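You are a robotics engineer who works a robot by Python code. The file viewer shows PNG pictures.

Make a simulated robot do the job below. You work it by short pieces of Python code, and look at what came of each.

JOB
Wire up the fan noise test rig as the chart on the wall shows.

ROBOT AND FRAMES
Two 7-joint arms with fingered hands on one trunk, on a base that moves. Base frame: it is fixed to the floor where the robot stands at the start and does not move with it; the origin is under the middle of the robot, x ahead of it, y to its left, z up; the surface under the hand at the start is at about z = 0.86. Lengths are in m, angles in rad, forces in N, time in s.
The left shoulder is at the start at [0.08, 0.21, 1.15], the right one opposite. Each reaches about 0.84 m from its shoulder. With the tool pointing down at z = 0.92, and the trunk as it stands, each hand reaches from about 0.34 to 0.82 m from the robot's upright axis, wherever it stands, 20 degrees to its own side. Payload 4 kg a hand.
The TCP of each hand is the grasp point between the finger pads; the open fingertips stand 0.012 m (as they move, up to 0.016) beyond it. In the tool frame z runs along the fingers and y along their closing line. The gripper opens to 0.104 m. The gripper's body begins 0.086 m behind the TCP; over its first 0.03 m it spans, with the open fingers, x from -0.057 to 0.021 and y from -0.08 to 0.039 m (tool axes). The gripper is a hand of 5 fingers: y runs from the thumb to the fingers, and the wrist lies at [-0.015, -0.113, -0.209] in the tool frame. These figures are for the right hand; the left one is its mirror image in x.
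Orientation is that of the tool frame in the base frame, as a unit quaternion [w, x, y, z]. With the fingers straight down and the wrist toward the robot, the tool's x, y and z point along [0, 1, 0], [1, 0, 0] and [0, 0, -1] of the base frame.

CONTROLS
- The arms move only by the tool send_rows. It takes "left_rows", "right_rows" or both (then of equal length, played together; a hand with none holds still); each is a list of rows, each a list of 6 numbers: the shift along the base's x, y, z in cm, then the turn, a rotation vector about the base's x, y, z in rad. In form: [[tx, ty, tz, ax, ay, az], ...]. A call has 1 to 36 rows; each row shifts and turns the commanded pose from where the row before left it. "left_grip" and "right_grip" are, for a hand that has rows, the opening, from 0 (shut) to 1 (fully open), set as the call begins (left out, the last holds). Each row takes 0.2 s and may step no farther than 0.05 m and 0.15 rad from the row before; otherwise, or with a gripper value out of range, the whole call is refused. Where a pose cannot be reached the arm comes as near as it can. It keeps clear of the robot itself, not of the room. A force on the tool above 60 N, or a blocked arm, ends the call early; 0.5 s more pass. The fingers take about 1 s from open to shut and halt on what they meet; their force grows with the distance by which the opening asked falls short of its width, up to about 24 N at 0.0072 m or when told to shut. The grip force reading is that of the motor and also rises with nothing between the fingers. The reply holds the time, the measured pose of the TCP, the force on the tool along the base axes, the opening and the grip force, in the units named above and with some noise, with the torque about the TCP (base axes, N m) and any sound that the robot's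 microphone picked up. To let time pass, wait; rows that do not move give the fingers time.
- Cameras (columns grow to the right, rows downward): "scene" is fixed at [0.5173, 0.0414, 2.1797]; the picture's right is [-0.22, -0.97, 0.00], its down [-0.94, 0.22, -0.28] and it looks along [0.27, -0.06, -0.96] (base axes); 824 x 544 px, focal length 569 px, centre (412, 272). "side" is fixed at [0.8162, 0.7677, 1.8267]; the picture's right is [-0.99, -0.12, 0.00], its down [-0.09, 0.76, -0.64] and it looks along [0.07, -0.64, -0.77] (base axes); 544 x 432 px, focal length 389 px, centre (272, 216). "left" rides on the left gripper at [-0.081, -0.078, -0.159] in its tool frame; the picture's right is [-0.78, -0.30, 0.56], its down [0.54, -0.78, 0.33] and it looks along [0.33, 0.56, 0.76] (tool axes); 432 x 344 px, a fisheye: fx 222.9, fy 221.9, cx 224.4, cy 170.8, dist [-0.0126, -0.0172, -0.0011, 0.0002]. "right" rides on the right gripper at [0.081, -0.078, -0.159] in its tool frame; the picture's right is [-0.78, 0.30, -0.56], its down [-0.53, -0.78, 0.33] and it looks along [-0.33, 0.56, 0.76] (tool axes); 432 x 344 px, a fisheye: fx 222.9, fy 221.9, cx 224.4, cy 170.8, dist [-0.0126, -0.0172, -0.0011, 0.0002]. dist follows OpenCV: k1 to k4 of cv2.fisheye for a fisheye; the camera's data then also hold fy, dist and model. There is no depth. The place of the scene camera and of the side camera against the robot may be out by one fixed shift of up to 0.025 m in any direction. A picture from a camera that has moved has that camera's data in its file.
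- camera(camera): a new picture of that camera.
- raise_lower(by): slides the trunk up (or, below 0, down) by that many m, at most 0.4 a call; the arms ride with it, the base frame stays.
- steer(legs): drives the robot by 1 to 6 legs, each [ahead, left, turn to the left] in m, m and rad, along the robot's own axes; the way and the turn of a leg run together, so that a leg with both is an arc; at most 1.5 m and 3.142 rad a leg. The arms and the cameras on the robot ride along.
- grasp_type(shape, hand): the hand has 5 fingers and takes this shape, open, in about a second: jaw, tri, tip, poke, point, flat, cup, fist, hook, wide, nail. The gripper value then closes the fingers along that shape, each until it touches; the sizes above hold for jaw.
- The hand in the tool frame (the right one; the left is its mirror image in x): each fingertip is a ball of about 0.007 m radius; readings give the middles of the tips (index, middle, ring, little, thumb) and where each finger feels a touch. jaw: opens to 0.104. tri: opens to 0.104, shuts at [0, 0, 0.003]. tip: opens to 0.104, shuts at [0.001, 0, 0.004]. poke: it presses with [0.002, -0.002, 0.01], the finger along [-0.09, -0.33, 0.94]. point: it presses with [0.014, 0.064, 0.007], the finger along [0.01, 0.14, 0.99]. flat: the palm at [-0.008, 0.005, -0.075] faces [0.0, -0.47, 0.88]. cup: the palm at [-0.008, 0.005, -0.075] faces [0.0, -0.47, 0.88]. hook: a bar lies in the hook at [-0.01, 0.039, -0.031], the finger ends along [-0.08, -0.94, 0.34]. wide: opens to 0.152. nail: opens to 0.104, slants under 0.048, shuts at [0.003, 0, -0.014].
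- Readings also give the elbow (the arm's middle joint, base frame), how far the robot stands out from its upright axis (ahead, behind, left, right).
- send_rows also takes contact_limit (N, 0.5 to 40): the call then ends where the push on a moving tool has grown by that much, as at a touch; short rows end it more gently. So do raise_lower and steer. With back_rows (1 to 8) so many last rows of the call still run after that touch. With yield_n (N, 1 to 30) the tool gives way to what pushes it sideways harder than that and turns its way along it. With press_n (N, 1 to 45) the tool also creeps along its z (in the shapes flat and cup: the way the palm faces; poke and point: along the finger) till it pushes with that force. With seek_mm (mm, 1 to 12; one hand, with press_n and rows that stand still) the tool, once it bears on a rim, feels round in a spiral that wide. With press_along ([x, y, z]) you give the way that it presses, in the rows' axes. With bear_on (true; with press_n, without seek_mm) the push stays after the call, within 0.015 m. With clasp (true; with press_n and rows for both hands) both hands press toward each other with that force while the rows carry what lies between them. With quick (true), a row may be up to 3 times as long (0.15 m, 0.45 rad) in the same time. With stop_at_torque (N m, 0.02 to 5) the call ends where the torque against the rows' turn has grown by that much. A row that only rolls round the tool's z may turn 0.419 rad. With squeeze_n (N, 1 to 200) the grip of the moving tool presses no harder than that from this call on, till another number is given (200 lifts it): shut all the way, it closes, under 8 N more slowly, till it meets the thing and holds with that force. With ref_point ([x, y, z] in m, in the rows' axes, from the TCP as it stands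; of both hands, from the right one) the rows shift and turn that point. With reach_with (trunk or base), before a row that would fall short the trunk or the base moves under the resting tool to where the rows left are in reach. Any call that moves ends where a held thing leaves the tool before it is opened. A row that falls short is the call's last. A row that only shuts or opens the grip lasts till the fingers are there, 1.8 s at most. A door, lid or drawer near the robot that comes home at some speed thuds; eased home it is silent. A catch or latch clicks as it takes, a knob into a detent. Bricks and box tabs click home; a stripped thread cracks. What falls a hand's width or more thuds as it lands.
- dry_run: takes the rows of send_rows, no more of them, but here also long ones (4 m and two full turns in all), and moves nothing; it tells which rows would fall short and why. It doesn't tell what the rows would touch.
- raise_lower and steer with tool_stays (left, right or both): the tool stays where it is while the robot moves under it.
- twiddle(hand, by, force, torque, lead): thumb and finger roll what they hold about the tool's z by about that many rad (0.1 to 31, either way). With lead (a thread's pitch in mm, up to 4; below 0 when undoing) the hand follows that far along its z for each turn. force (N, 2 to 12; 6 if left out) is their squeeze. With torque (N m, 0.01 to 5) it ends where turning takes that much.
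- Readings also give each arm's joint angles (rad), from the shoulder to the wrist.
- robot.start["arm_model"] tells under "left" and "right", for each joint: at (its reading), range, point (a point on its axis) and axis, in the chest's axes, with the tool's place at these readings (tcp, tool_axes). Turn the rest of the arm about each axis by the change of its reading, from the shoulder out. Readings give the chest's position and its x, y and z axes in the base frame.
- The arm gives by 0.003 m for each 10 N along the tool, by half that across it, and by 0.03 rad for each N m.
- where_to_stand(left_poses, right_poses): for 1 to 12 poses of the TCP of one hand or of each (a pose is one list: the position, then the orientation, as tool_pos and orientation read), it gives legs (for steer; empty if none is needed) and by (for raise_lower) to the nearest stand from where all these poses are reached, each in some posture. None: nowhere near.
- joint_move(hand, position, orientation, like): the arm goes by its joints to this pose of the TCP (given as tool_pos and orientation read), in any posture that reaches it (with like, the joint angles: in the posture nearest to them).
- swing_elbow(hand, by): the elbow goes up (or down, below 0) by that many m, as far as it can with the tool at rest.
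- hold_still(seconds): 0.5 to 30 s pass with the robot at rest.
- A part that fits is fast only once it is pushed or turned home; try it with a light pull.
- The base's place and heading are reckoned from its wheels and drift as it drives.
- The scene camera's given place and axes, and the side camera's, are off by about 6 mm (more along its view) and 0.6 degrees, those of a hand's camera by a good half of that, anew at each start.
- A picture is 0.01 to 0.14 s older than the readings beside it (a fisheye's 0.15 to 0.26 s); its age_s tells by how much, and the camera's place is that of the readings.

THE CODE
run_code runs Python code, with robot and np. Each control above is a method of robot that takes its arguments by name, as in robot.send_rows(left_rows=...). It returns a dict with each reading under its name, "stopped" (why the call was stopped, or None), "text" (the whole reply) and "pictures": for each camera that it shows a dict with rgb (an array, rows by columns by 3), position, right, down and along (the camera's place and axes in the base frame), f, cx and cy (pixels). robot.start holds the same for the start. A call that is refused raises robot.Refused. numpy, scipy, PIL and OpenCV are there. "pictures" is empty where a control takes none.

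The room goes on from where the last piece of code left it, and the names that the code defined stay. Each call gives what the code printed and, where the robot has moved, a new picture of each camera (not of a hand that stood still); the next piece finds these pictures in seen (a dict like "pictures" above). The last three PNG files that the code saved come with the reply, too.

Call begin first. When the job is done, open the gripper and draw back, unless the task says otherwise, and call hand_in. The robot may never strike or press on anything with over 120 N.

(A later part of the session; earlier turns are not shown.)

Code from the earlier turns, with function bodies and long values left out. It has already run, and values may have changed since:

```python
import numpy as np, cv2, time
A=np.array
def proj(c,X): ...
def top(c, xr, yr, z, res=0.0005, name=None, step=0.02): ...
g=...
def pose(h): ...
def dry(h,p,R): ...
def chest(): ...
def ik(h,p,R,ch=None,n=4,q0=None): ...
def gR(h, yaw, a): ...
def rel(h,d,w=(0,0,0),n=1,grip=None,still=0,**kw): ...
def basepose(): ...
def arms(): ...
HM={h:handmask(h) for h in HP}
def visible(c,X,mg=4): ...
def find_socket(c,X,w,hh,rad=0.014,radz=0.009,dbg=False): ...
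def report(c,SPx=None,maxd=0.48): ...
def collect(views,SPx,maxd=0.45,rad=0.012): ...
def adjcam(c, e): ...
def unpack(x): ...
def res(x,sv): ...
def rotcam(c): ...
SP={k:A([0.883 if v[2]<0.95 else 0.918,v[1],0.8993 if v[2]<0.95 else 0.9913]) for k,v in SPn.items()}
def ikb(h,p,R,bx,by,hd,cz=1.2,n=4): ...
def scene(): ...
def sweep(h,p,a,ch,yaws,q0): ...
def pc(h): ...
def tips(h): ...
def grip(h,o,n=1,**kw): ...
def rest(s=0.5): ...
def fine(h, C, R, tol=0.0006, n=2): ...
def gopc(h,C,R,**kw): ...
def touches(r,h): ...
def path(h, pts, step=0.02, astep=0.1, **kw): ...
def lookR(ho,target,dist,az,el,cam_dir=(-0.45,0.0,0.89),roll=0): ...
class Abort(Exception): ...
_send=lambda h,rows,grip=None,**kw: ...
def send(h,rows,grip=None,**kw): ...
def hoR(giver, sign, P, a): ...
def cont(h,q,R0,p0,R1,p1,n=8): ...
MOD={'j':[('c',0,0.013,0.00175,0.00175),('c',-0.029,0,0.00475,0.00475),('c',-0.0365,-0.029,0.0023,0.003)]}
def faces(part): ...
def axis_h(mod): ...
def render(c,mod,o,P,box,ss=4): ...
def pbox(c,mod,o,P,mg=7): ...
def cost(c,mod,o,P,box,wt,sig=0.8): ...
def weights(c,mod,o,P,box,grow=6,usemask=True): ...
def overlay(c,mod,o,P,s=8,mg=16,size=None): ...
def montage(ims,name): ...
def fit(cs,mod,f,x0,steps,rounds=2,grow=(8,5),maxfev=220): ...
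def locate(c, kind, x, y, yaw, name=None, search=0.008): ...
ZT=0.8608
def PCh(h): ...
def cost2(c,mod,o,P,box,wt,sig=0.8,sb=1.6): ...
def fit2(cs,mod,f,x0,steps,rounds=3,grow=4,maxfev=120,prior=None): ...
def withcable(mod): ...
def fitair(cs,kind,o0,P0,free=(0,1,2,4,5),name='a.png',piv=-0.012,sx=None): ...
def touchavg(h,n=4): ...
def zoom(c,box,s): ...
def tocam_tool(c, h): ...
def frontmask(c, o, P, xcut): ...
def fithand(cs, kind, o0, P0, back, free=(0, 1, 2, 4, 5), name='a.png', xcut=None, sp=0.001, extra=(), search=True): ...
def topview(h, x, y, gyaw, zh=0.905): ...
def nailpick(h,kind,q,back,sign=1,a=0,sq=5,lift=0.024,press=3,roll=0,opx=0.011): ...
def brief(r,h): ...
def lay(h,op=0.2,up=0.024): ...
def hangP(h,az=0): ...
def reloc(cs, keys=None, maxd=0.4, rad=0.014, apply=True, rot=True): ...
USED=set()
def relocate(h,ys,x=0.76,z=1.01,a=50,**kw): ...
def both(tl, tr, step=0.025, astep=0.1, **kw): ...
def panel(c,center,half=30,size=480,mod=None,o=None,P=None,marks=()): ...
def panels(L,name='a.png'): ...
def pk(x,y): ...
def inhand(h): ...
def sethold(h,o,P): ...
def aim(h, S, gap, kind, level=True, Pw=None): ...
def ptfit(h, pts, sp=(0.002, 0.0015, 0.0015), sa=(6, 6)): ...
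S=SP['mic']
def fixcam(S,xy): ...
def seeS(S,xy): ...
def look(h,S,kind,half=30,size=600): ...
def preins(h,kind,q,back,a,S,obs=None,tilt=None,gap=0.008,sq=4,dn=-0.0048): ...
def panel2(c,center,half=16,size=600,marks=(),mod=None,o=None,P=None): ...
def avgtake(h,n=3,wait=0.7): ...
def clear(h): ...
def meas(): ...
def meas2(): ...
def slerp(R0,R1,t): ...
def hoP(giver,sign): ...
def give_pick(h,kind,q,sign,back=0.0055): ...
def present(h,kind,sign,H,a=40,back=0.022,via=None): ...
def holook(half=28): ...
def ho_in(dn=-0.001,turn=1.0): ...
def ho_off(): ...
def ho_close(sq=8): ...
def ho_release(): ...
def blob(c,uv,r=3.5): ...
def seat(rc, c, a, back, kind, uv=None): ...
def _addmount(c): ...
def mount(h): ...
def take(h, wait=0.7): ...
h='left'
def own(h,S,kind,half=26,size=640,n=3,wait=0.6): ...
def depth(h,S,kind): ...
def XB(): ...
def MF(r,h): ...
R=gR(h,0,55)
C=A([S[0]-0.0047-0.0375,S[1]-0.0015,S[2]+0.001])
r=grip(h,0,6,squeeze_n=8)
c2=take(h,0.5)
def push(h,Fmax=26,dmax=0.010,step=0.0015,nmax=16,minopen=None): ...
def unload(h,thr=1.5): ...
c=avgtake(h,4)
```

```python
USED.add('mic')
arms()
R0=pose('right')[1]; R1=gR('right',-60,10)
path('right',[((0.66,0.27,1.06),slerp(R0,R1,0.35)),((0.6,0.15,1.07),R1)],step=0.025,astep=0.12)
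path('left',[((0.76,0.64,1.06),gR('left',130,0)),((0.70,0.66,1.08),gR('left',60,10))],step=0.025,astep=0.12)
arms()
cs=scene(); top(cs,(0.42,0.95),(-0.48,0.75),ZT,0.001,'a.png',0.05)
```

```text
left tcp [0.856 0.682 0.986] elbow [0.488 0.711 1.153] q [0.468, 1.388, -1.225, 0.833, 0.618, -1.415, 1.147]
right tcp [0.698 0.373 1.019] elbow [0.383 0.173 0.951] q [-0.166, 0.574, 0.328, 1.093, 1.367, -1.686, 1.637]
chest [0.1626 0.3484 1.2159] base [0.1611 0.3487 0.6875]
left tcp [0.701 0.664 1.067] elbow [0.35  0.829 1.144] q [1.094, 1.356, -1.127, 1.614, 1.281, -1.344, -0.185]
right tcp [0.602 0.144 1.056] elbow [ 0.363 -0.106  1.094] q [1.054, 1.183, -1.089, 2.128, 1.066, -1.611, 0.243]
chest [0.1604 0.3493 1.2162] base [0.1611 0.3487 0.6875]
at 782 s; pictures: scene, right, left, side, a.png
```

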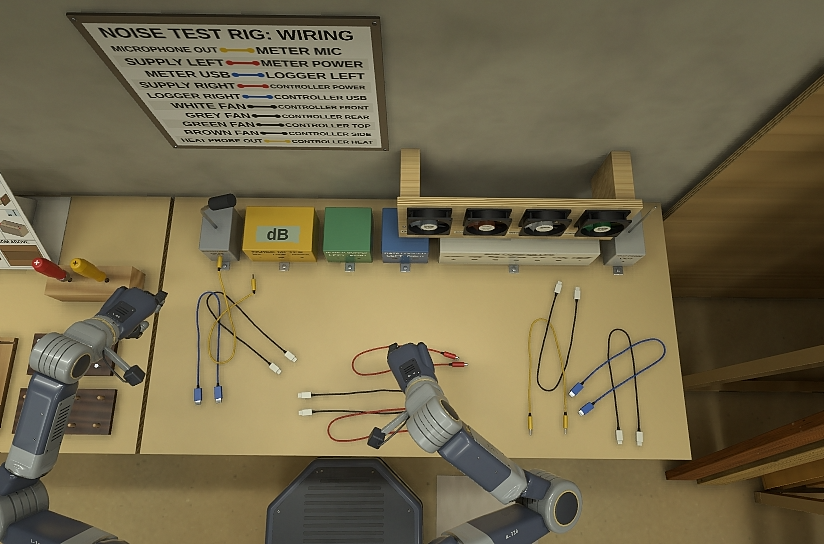

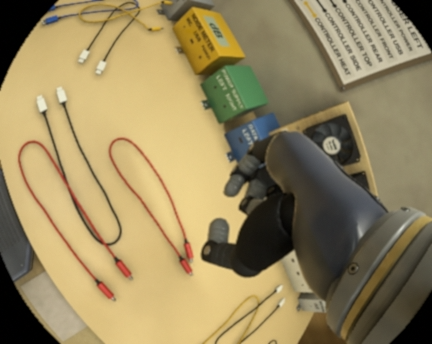

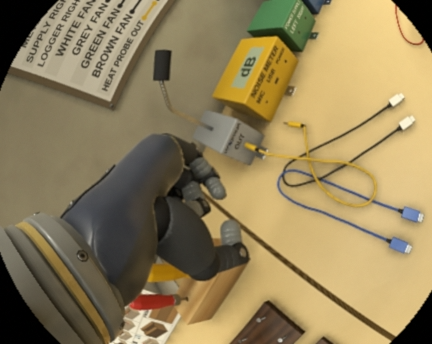

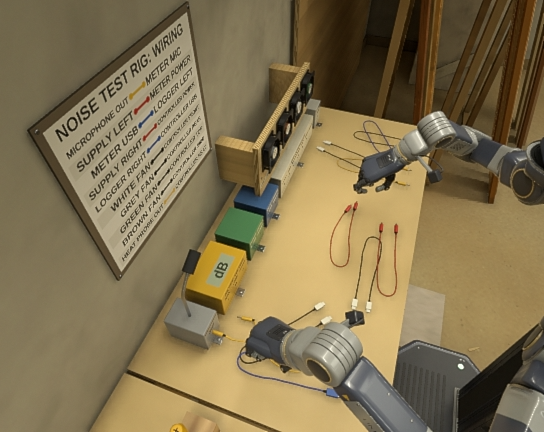

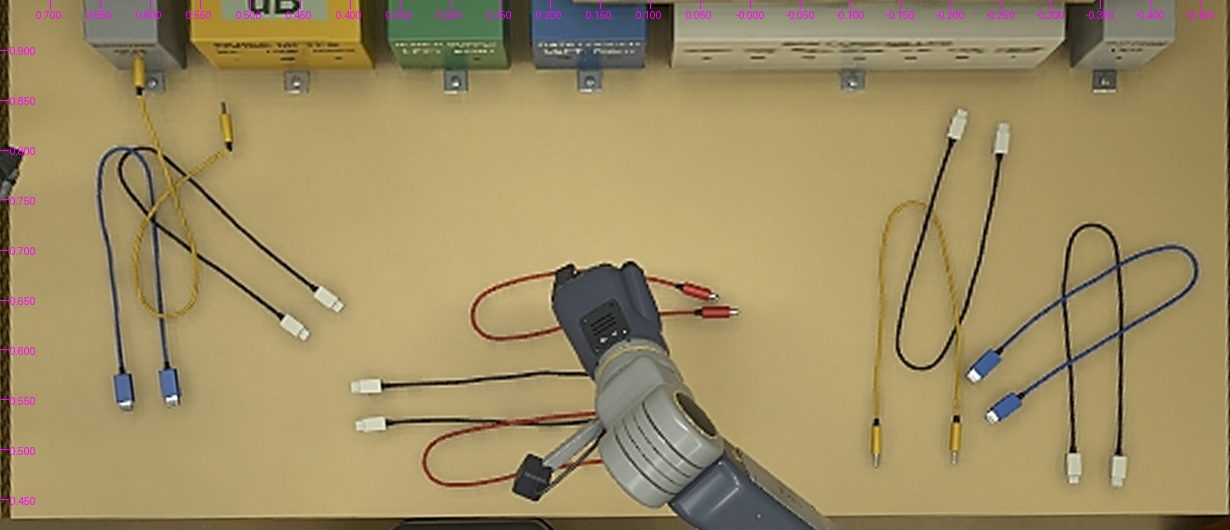

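```python
gopc('left',(0.78,0.54,1.0),gR('left',7,0),grip=0.2)
gopc('left',(0.80,0.51,0.915),gR('left',7,0),step=0.025)
c=take('left'); c['occ']=HM['left']
reloc([c],apply=False)
q=locate(c,'j',0.837,0.525,7,'b.png')
top(c,(0.70,0.89),(0.42,0.66),ZT+0.004,0.0003,'a.png',0.02)
```

```text
reloc n=1 shift mm [-1.3 -0.1 -0.1] turn deg 0.00 rms px 0.00 ['sL']
plug front [0.8312 0.5225] yaw -1.3 cost 258
at 786 s; pictures: scene, left, side, b.png, a.png
```

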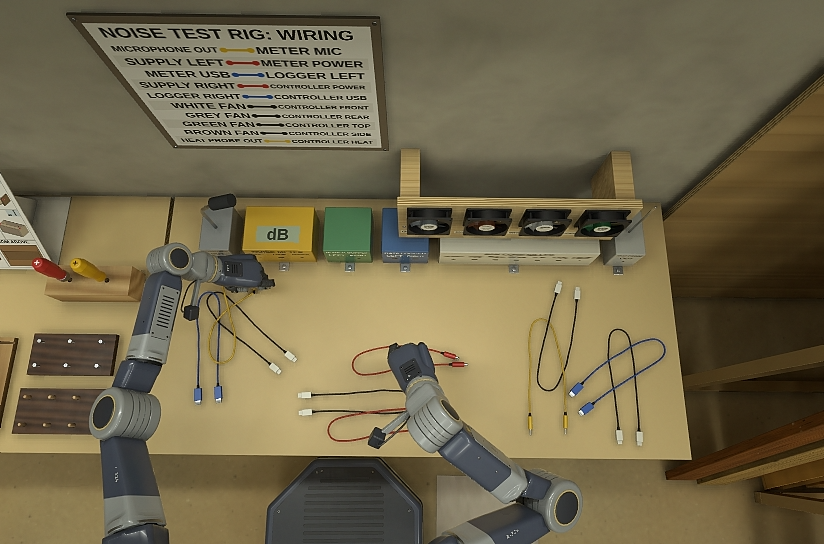

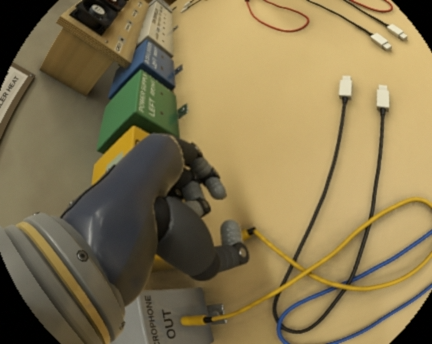

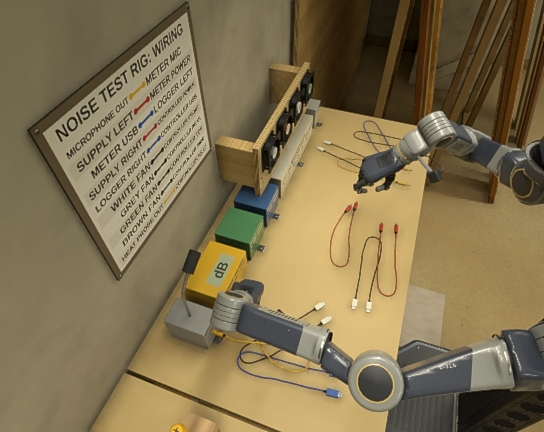

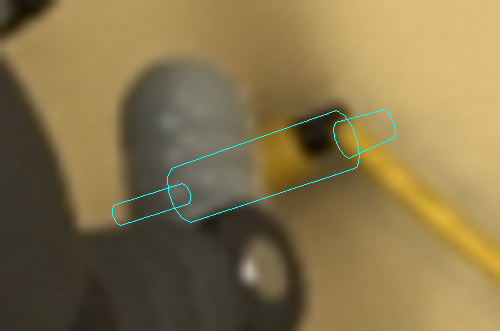

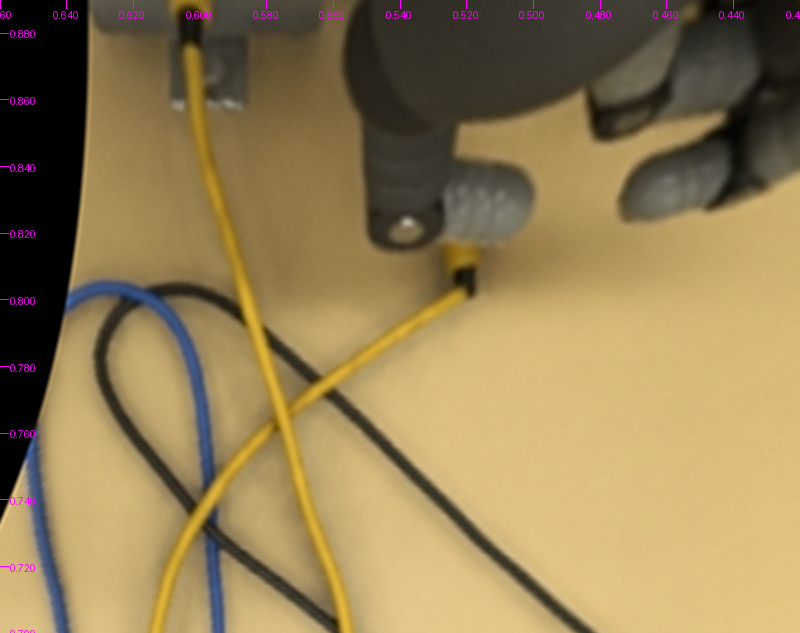

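```python
gopc('left',(0.80,0.455,0.915),gR('left',7,0),step=0.025)
c=take('left'); c['occ']=HM['left']
q=locate(c,'j',0.838,0.525,7,'b.png',search=0.004)
top(c,(0.74,0.89),(0.44,0.62),ZT+0.004,0.0003,'a.png',0.02)
```

```text
plug front [0.8372 0.5237] yaw 6.0 cost 182
at 788 s; pictures: scene, left, side, b.png, a.png
```

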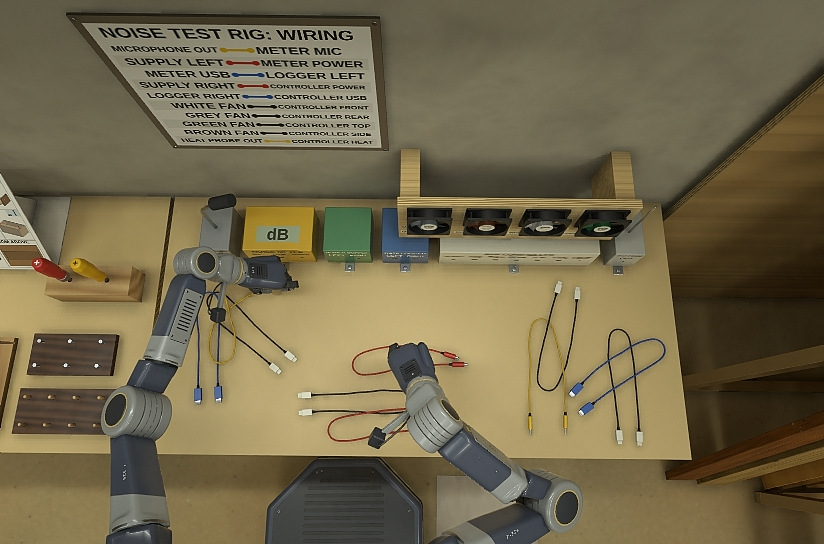

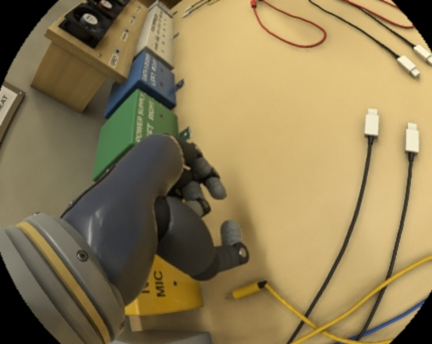

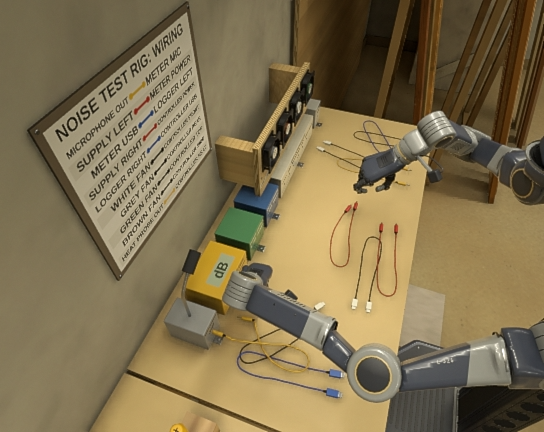

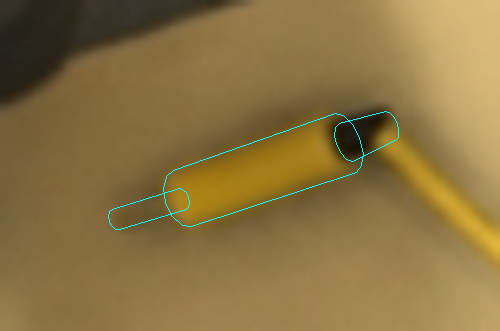

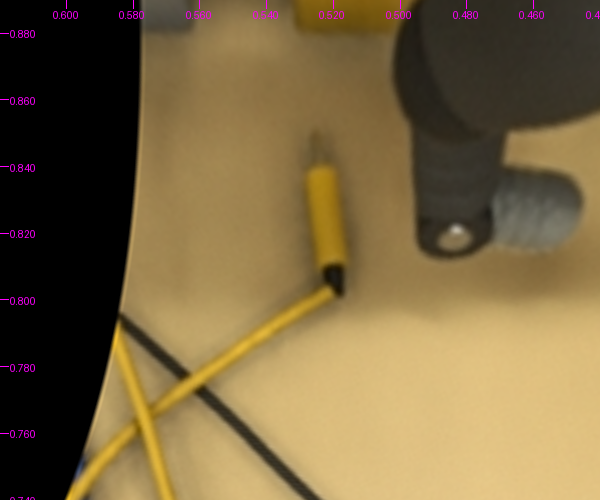

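```python
nailpick('left','j',[q[0],q[1],5.0],0.021,sign=-1,a=6,lift=0.012)
grip('left',0,2,squeeze_n=8)
z=pc('left')[2]
path('left',[((0.795,0.50,z+0.004),gR('left',10,6)),((0.765,0.43,z+0.004),gR('left',45,3)),((0.76,0.39,z),gR('left',75,0))],step=0.014,astep=0.1)
lay('left')
gopc('left',(0.76,0.42,0.96),gR('left',70,0)); gopc('left',(0.68,0.62,1.05),gR('left',30,20))
c=topview('right',0.765,0.40,-105)
q=locate(c,'j',0.765,0.41,75,'b.png')
top(c,(0.68,0.86),(0.32,0.56),ZT+0.004,0.0003,'a.png',0.02)
```

```text
tipz 0.8680 0.8696 open 0.0202 gf 0.2 F [-0.8  0.   3.1] touch i[-5.6 12.6 -6. ]
  tipz 0.8686 0.8702 open 0.0042 gf 5.4 F [-0.9 -0.7  4.1] touch i[ -4.3   5.4 -10.3] t[ -2.9  -6.7 -13.1]
  tipz 0.8774 0.8799 open 0.0037 gf 4.8 F [-1.  -0.7  0. ] touch i[ -3.8   2.9 -12. ] t[ -3.6  -7.4 -12.6]
lay at [0.7579 0.3904 0.869 ] True
plug front [0.7599 0.3936] yaw 37.4 cost 281
at 818 s; pictures: scene, right, left, side, b.png, a.png
```

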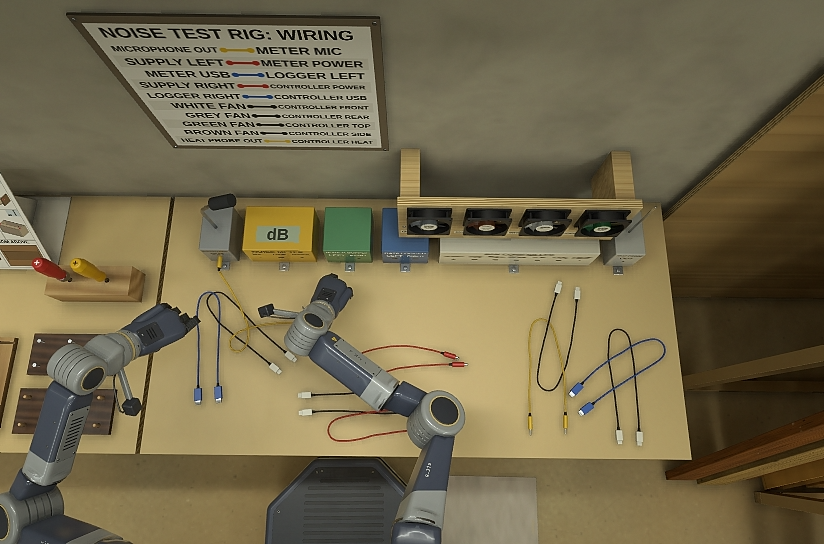

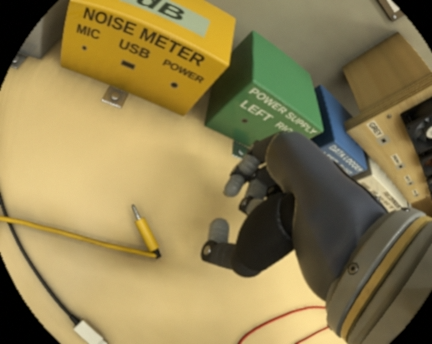

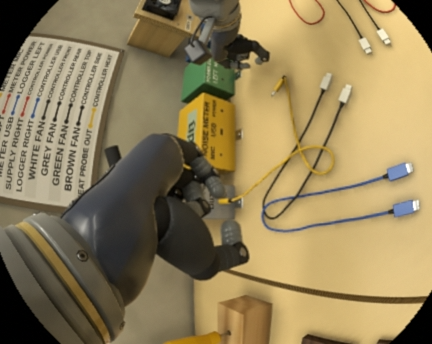

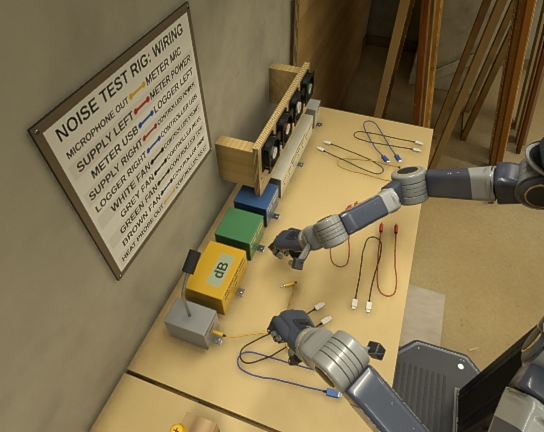

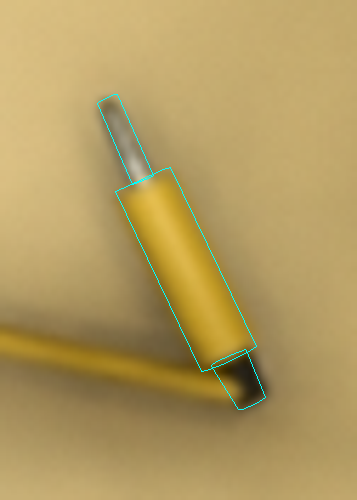

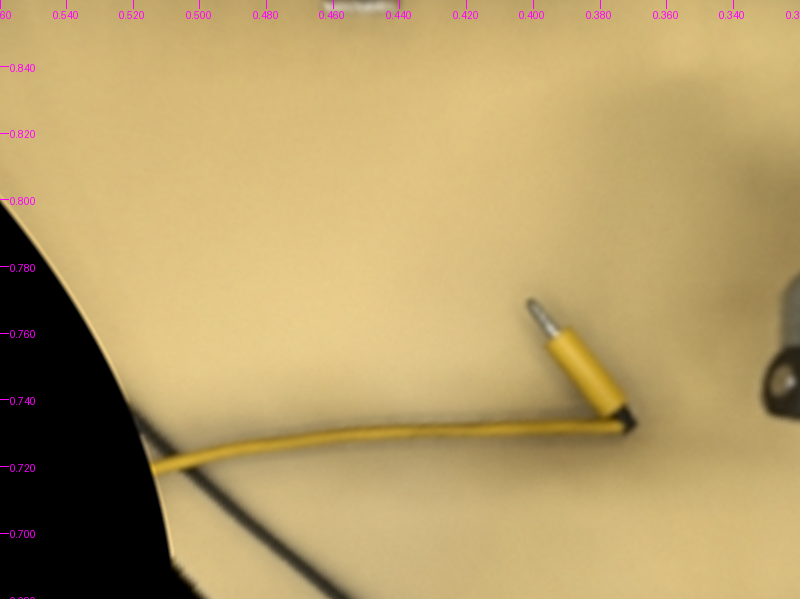

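```python
R=gR('right',q[2]-180,0); print(ik('right',A([0.755,0.39,0.87]),R)); print(dry('right',A([0.755,0.39,0.89]),R))
```

```text
(np.float64(0.4050792728789494), array([-0.733 ,  1.0276,  0.2306,  0.6327,  2.2881,  1.6021, -1.6494]))
every row is in reach
right fingertips at the last pose, as now bent (base frame): [[0.836, 0.182, 0.903], [0.817, 0.198, 0.936], [0.801, 0.194, 0.944], [0.791, 0.191, 0.951], [0.821, 0.216, 0.904]]
at 818 s; pictures: scene, side
```

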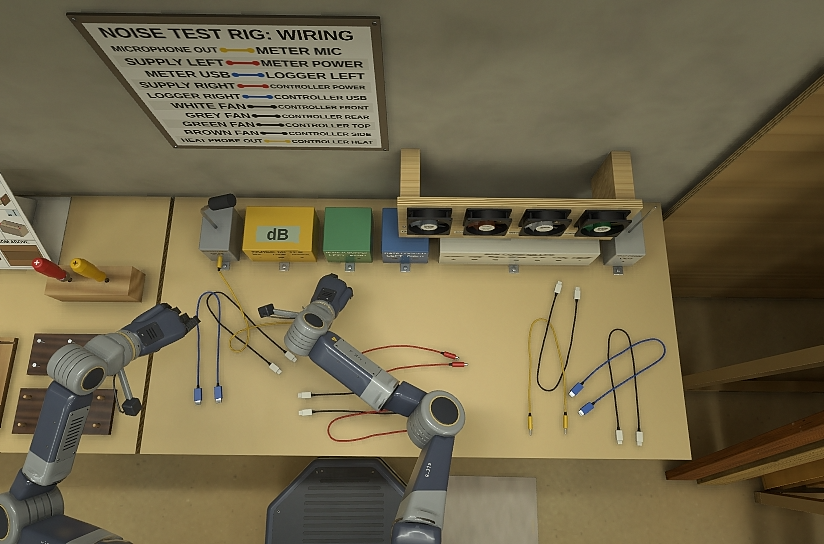

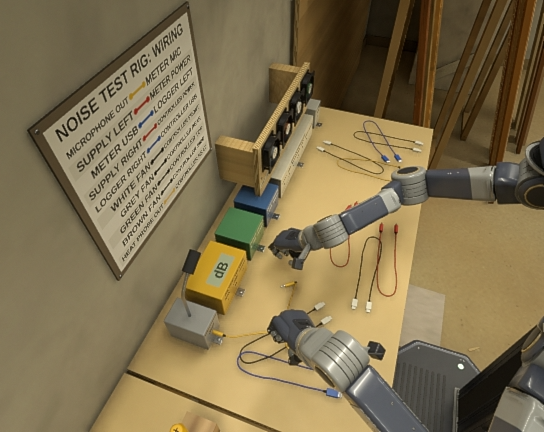

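```python
for hd in (0,-20,-40):
    for dy in (-0.3,-0.2,-0.1,0,0.1,0.2):
        print(hd,dy,[ikb('right',(0.86,0.5,0.903),gR('right',-180,0),bx,0.5-dy,hd,cz=cz,n=3)[0] for bx in (0.18,0.24) for cz in (1.1,1.2,1.3)])
print(g.st['text'][-700:])
```

```text
0 -0.3 [0.25, 0.3, -0.1, 0.17, 0.25, 0.43]
0 -0.2 [0.16, 0.01, -0.04, 0.13, 0.2, 0.37]
0 -0.1 [-0.14, -0.12, -0.23, 0.06, 0.17, 0.07]
0 0 [-0.31, -0.26, -0.32, -0.14, -0.11, -0.28]
0 0.1 [-0.45, -0.39, -0.51, -0.36, -0.31, -0.29]
0 0.2 [-0.41, -0.36, -0.45, -0.38, -0.32, -0.52]
-20 -0.3 [-0.24, -0.18, -0.41, -0.02, -0.07, -0.05]
-20 -0.2 [-0.26, -0.36, -0.16, -0.13, -0.08, -0.28]
-20 -0.1 [-0.36, -0.35, -0.22, -0.22, -0.18, -0.33]
-20 0 [-0.51, -0.31, -0.49, -0.41, -0.27, -0.45]
-20 0.1 [-0.39, -0.56, -0.55, -0.35, -0.44, -0.46]
-20 0.2 [-0.63, -0.67, -0.68, -0.46, -0.54, -0.48]
-40 -0.3 [-0.3, -0.44, -0.32, -0.26, -0.39, -0.15]
-40 -0.2 [-0.47, -0.3, -0.59, -0.31, -0.26, -0.35]
-40 -0.1 [-0.4, -0.6, -0.53, -0.33, -0.29, -0.38]
-40 0 [-0.48, -0.59, -0.45, -0.4, -0.53, -0.58]
-40 0.1 [-0.66, -0.67, -0.72, -0.53, -0.6, -0.67]
-40 0.2 [-0.73, -0.76, -0.77, -0.68, -0.7, -0.71]
right_contact_force: [0.4, 0.4, -0.5]
right_mean force: [0.3, 0.38, 0.29]
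right_moment: [0.02, 0.01, 0.04]
right_opening: 0.0219
right_grip_force: 0.0
right_shape: nail
right_fingertips: [[0.0029, 0.0178, -0.0141], [-0.0082, -0.0041, -0.0463], [-0.025, -0.0069, -0.0546], [-0.0359, -0.0085, -0.0616], [0.0027, -0.0184, -0.0146]]
right_joint angles: [0.112, 1.089, -1.244, 1.143, 0.391, -1.407, 1.234]
right_elbow: [0.5069, -0.0311, 1.0681]
trunk travel left (down, up): [-0.589, 0.251]
robot x, y, heading: [0.2388, 0.2969, -0.228]
stands out: [0.682, 0.27, 0.544, 0.331]
chest position: [0.2393, 0.2985, 1.2136]
chest axes: [[0.9741, -0.226, -0.0029], [0.226, 0.9741, -0.001], [0.0031, 0.0003, 1.0]]
at 818 s; pictures: none, as the robot has not moved
```

```python
b=basepose(); H=(b[0]+0.53,b[1]+0.04,1.03)
gopc('right',(0.77,0.37,0.91),gR('right',-143,0))
give_pick('right','j',q,+1)
present('right','j',+1,H)
```

```text
tipz 0.8663 0.8681 open 0.0212 gf 0.1 F [0. 0. 3.] touch i[ 6.2 13.  -7.3]
  tipz 0.8665 0.8673 open 0.0054 gf 5.0 F [-0.2 -0.7  3.4] touch i[ 4.   6.7 -9.8] t[  4.7  -6.7 -14.5]
  tipz 0.8891 0.8900 open 0.0049 gf 5.5 F [-1.2  0.4  0.3] touch i[  3.    2.3 -12.3] t[  3.4  -7.  -13.6]
low elbow [0.3792 0.1436 0.9472]
low elbow [0.3017 0.7028 0.9591]
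low elbow [0.2884 0.6663 0.9393]
left tcp [0.687 0.414 1.051] elbow [0.292 0.666 0.94 ] q [0.948, 0.442, -1.012, 1.691, 1.874, -0.881, -1.634]
right tcp [0.689 0.403 1.038] elbow [0.381 0.144 0.946] q [-0.019, 0.543, -0.044, 1.183, 1.546, -1.503, 1.721]
chest [0.1608 0.3489 1.2149] base [0.1611 0.3487 0.6875]
at 840 s; pictures: scene, right, left, side, a.png
```

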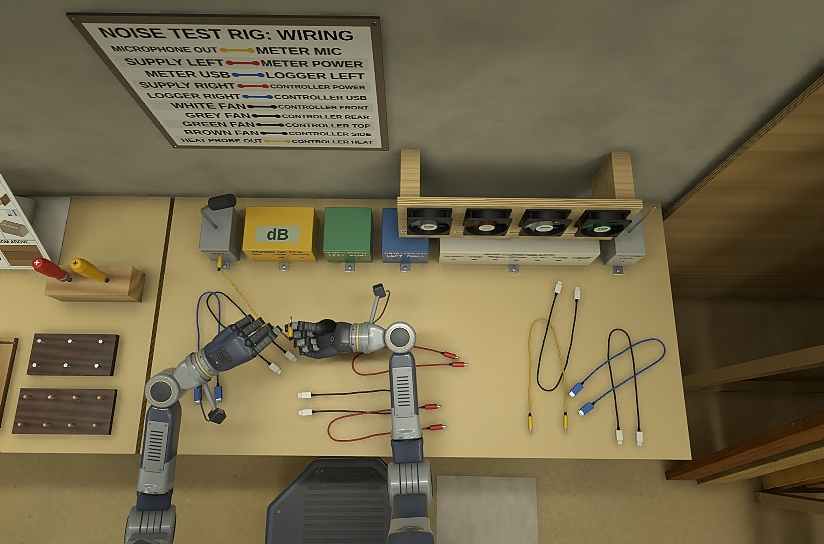

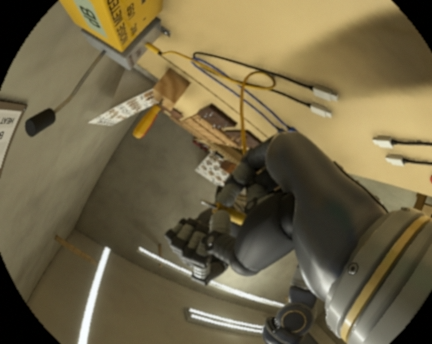

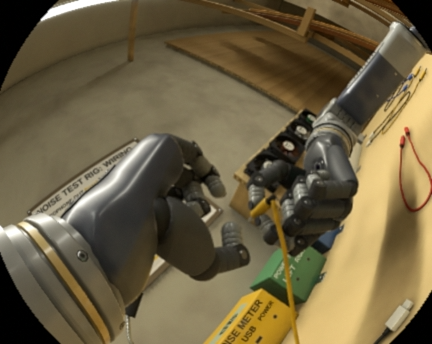

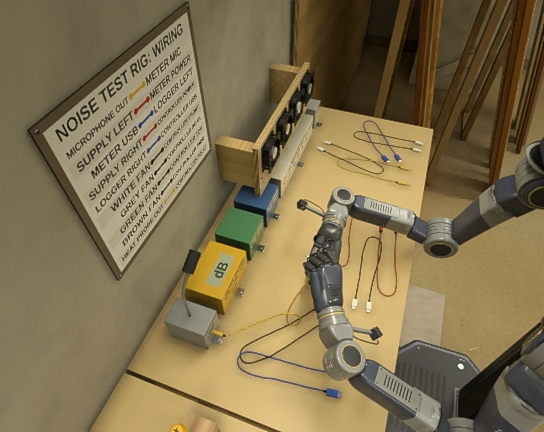

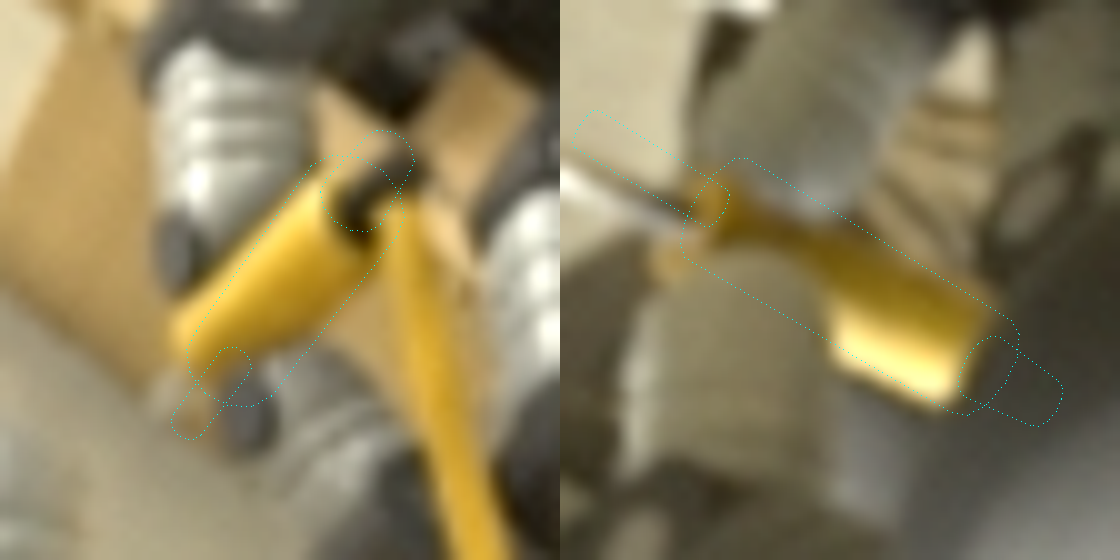

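```python
ptfit('right',[(-0.0305,(358,200)),(0,(205,347)),(0.012,(168,395)),(0,(685,218)),(-0.029,(972,352)),(0.006,(615,183))])
ho_in()
print(seat('left',g.ho['cams'][0],40,0.022,'j'),ho_off())
```

```text
pt fit shift [ 2.4 -2.  -0.1] pitch,yaw [-2.6 -4.3] res px [ 0.2  0.4  0.9  0.5 -0.3  0.7 -0.3  0.3 -0.4  0.3  0.4  0.8]
low elbow [0.2865 0.6489 0.9299]
low elbow [0.283  0.643  0.9281]
(array([ 1.9, -2.5]), array([228.3, 205.2])) [-0.1  0.1 -2.8]
at 845 s; pictures: scene, left, side, a.png
```

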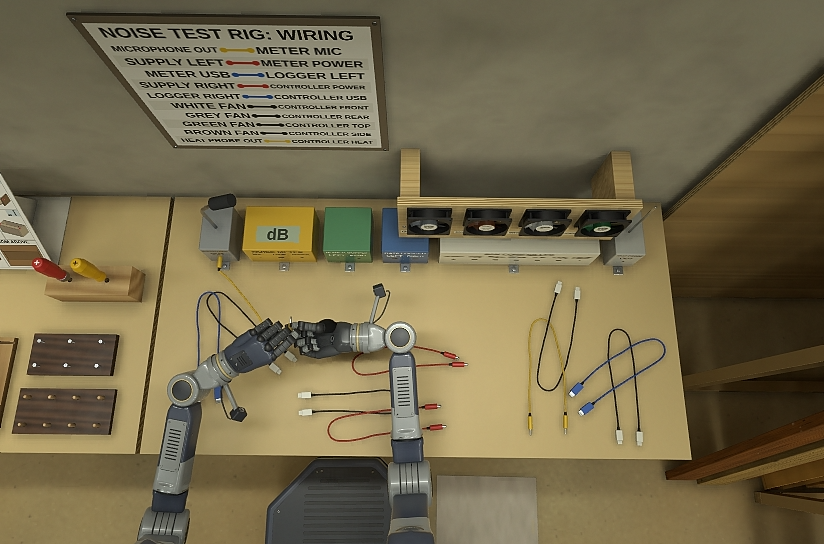

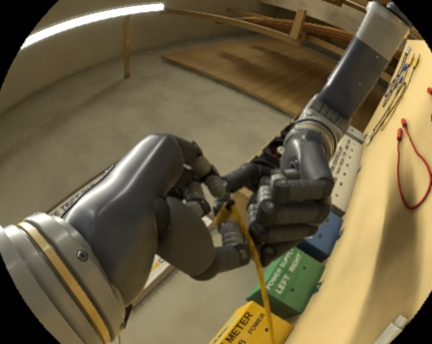

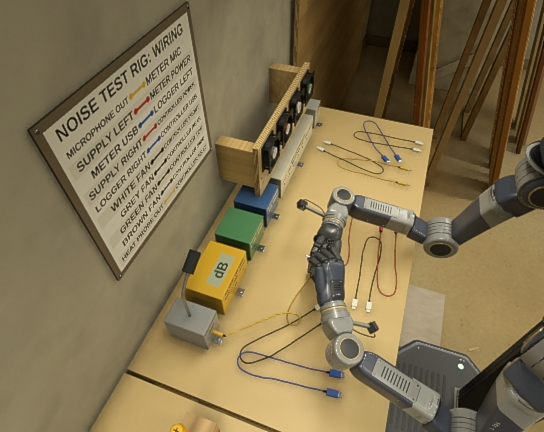

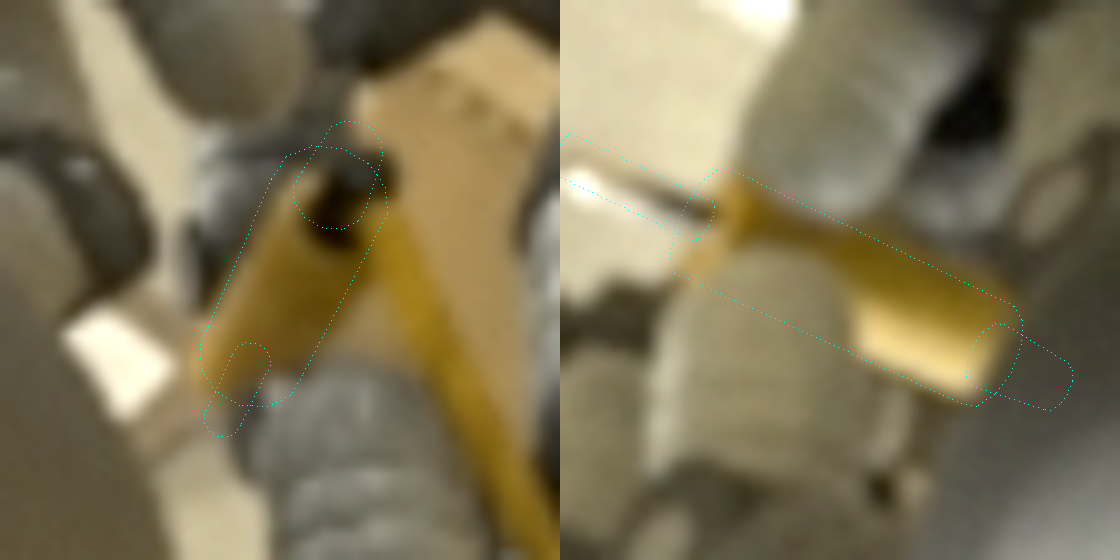

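```python
ho_close(8); ho_release()
h='left'; S=SP['mMIC']; Ct,Rt=aim(h,S,0.009,'j'); R0=pose(h)[1]; C0=pc(h)
path(h,[(C0+[0.02,0.04,0.0],slerp(R0,Rt,0.25)),(Ct+[-0.05,0,0.05],slerp(R0,Rt,0.9)),(Ct+[-0.015,0,0.003],Rt),(Ct,Rt)],step=0.018,astep=0.1)
co=own(h,S,'j'); brief(g.st,h)
```

```text
tipz 1.0390 1.0240 open 0.0041 gf 3.4 F [ 0.7 -0.9  1.2] touch i[ -2.7   2.3 -11.9] t[ -3.6  -7.1 -13.9]
  tipz 1.0242 1.0387 open 0.0030 gf 8.0 F [ 0.1  0.5 -0.9] touch i[  2.2   3.1 -11.7] t[  3.   -5.8 -12. ]
  tipz 1.0389 1.0239 open 0.0041 gf 3.5 F [0.7 0.1 0.1] touch i[ -3.1   2.  -12. ] t[ -3.1  -7.5 -14.8]
tip-socket mm [-10.7  -1.8  -1.6]
  tipz 0.8985 0.9017 open 0.0041 gf 3.7 F [ 0.5  0.5 -0.1] touch i[ -3.1   3.7 -11.8] t[ -3.5  -7.2 -14.4]
at 859 s; pictures: scene, right, left, side, a.png
```

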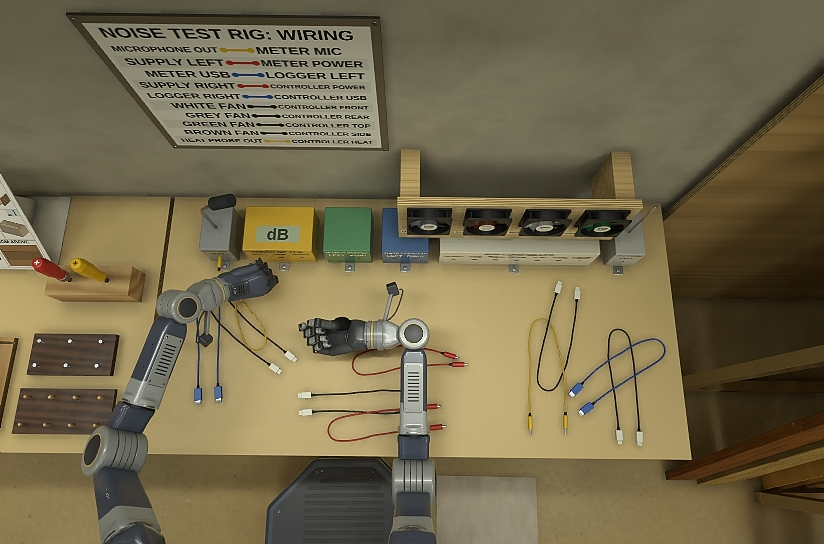

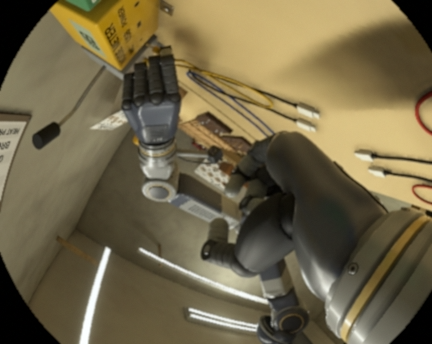

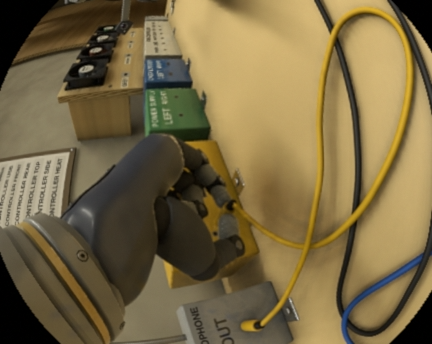

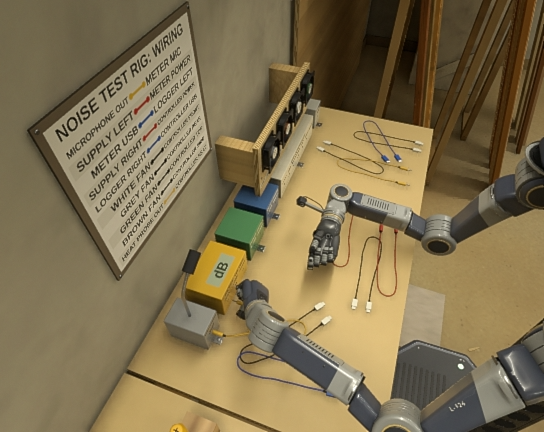

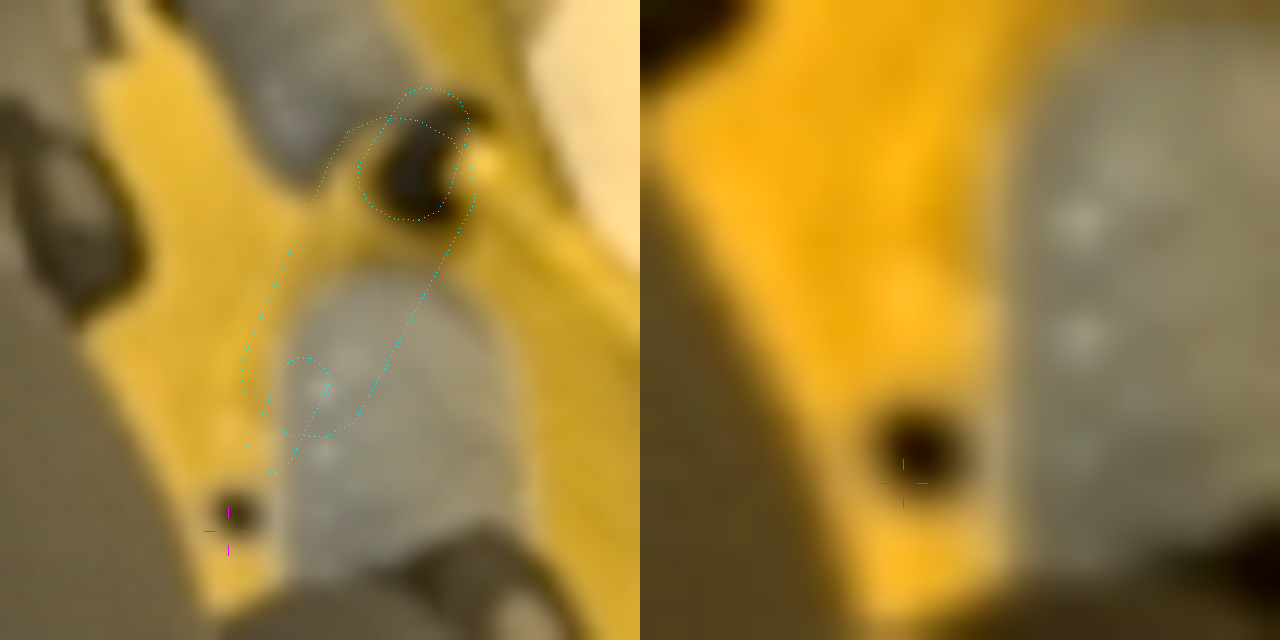

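```python
Sx=seeS(S,(236,514)); print(Sx)
o,P=inhand(h)
def chanpanel(c,center,ch,half=20,size=420,lo=None,hi=None,mod=None,o=None,P=None):
    a=c['rgb'].astype(float); a=a@A(ch,float); u,v=np.round(proj(c,center)).astype(int); w=a[v-8:v+8,u-6:u+2]
    lo=np.percentile(w,3) if lo is None else lo; hi=np.percentile(w,97) if hi is None else hi
    c2=dict(c); c2['rgb']=np.repeat((255*np.clip((a-lo)/(hi-lo),0,1))[...,None],3,2).astype(np.uint8)
    im,info=panel(c2,center,half,size,mod,o,P); return im,(c,)+info[1:]
panels([chanpanel(co,o,ch,mod=MOD['j'],o=o,P=P) for ch in ((1,1,0),(0,0,1),(1,0,-1))])
```

```text
socket seen off by [ 0.  -1.3 -1. ]
[0.883  0.5024 0.8983]
at 859 s; pictures: a.png
```

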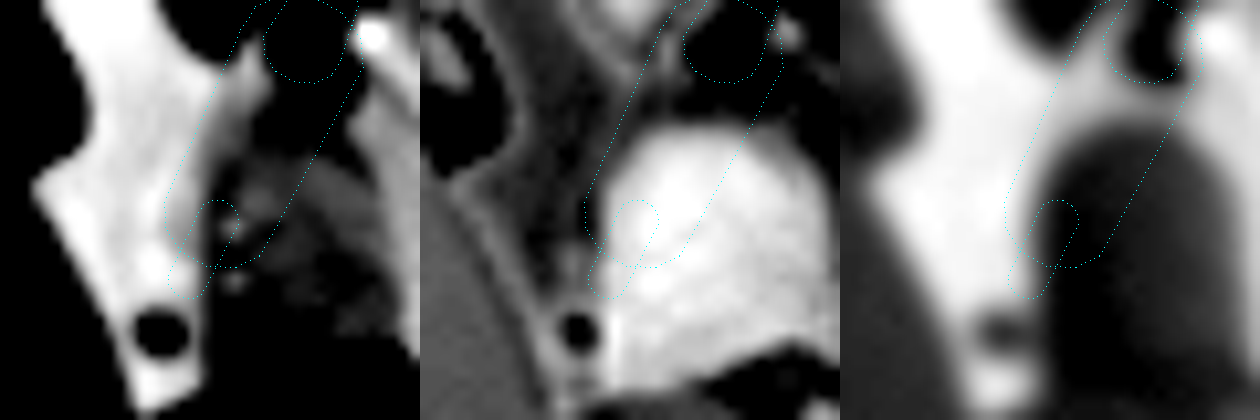

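```python
def align(h,S,kind,gap,n=2,tol=0.0005):
    for i in range(n):
        d=-depth(h,S,kind)/1e3; d[0]-=gap
        if np.hypot(d[1],d[2])<tol and abs(d[0])<0.002: break
        rel(h,d,n=1,still=2)
    print('aligned',depth(h,S,kind))
def enter(h,S,kind,dist,lim=2.5,**kw):
    r=rel(h,[dist,0,0],n=max(2,int(dist/0.002)),contact_limit=lim,**kw); st=r['stopped']; r=rel(h,[0,0,0],still=2)
    print('depth',depth(h,S,kind),'F',MF(r,h).round(1),'touch' if st else 'free'); return r
ptfit(h,[(-0.0305,(322,48))]) if False else None
grip(h,0,1,squeeze_n=18)
align(h,Sx,'j',0.004)
r=enter(h,Sx,'j',0.012); brief(r,h)
co=own(h,Sx,'j')
```

```text
aligned [-4.2  0.1 -2.6]
depth [ 5.3  0.8 -0.9] F [-1.1  0.7 -0.2] touch
  tipz 0.8983 0.9016 open 0.0029 gf 18.2 F [-1.2  1.9 -0.4] touch i[ -3.1   2.3 -11.1] t[ -1.4  -6.7 -11.6]
tip-socket mm [ 5.4  0.7 -0.9]
at 865 s; pictures: scene, left, side, a.png
```

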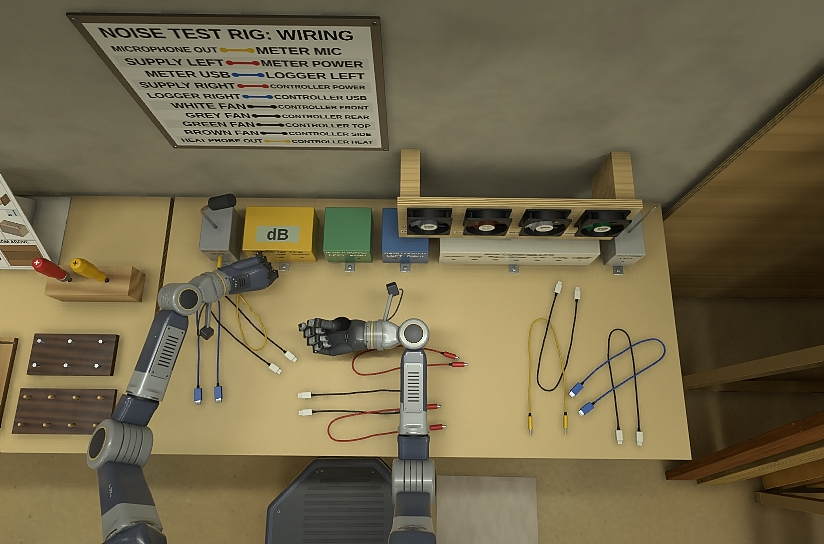

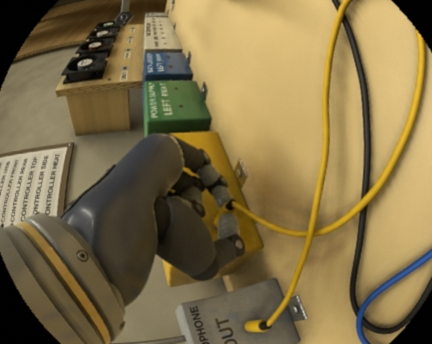

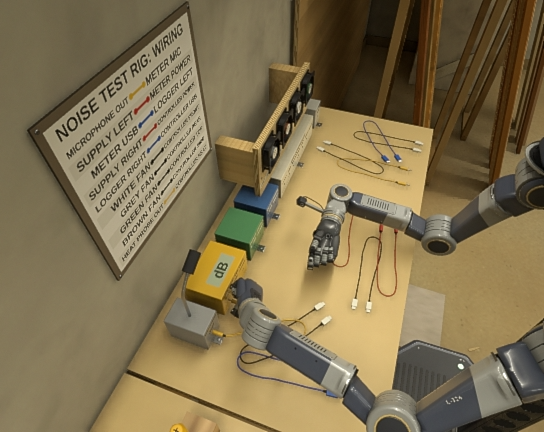

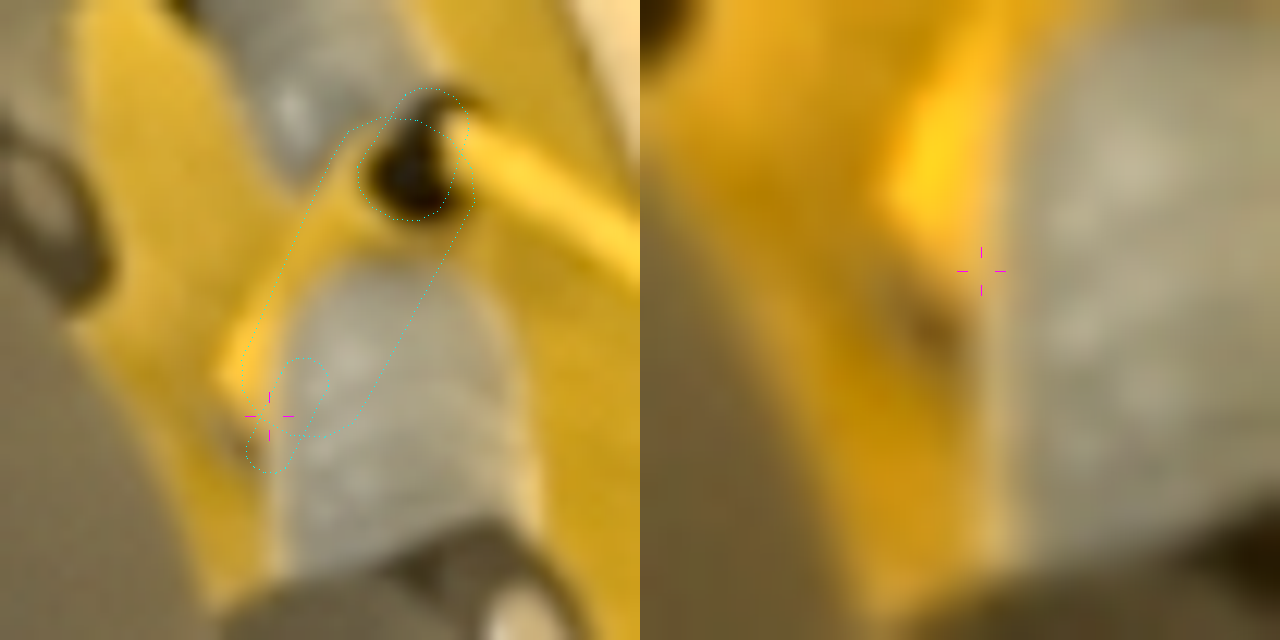

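```python
def push(h,Fmax=26,dmax=0.010,step=0.0015,nmax=16,minopen=None,lat=True):
    p0=pc(h); snapd=False; F=np.zeros(3)
    for i in range(nmax):
        d=A([step,0,0.])
        if lat: d[1:]=np.clip(np.where(abs(F[1:])>1.2,F[1:]*0.00015,0),-0.0005,0.0005)
        r=rel(h,d,n=1,still=3); F=MF(r,h); d=pc(h)-p0; t=r.get(h+'_touch') or [None]*5
        print('%d adv %s F %s open %.4f gf %.1f'%(i,(d*1e3).round(1),F.round(1),g.st[h+'_opening'],g.st[h+'_grip_force']),''.join('imrlt'[k] for k in range(5) if t[k] is not None))
        if snapd: break
        if 'heard' in r['text'] and ('snap' in r['text'] or 'click' in r['text']):
            snapd=True
            if -F[0]>8: break
        if -F[0]>Fmax or d[0]>dmax or (minopen and g.st[h+'_opening']<minopen) or t[2] is not None or t[3] is not None: break
    return snapd
rel(h,[0,0,0.0008],still=1)
push(h,Fmax=6,dmax=0.007,step=0.0012)
co=own(h,Sx,'j')
```

```text
0 adv [-0.2 -0.1 -0.4] F [-0.6  1.8 -0.1] open 0.0027 gf 18.2 it
1 adv [ 0.4 -0.4 -0.5] F [-2.3  1.1 -0.1] open 0.0026 gf 17.7 it
2 adv [ 1.8  0.8 -2.1] F [-3.2  0.9 -0.3] open 0.0027 gf 18.0 it
3 adv [ 2.4  0.4 -1.6] F [-4.5  1.4  0.1] open 0.0033 gf 17.7 it
4 adv [ 3.5  0.6 -0.5] F [-4.3  0.9  0.2] open 0.0033 gf 18.1 it
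5 adv [ 2.1 -1.   0.3] F [-5.   1.2 -0.1] open 0.0033 gf 18.0 it
6 adv [ 2.5 -1.1  0.3] F [-7.   1.1  0.1] open 0.0038 gf 18.1 it
tip-socket mm [ 7.8 -2.  -0.6]
at 873 s; pictures: scene, left, side, a.png
```

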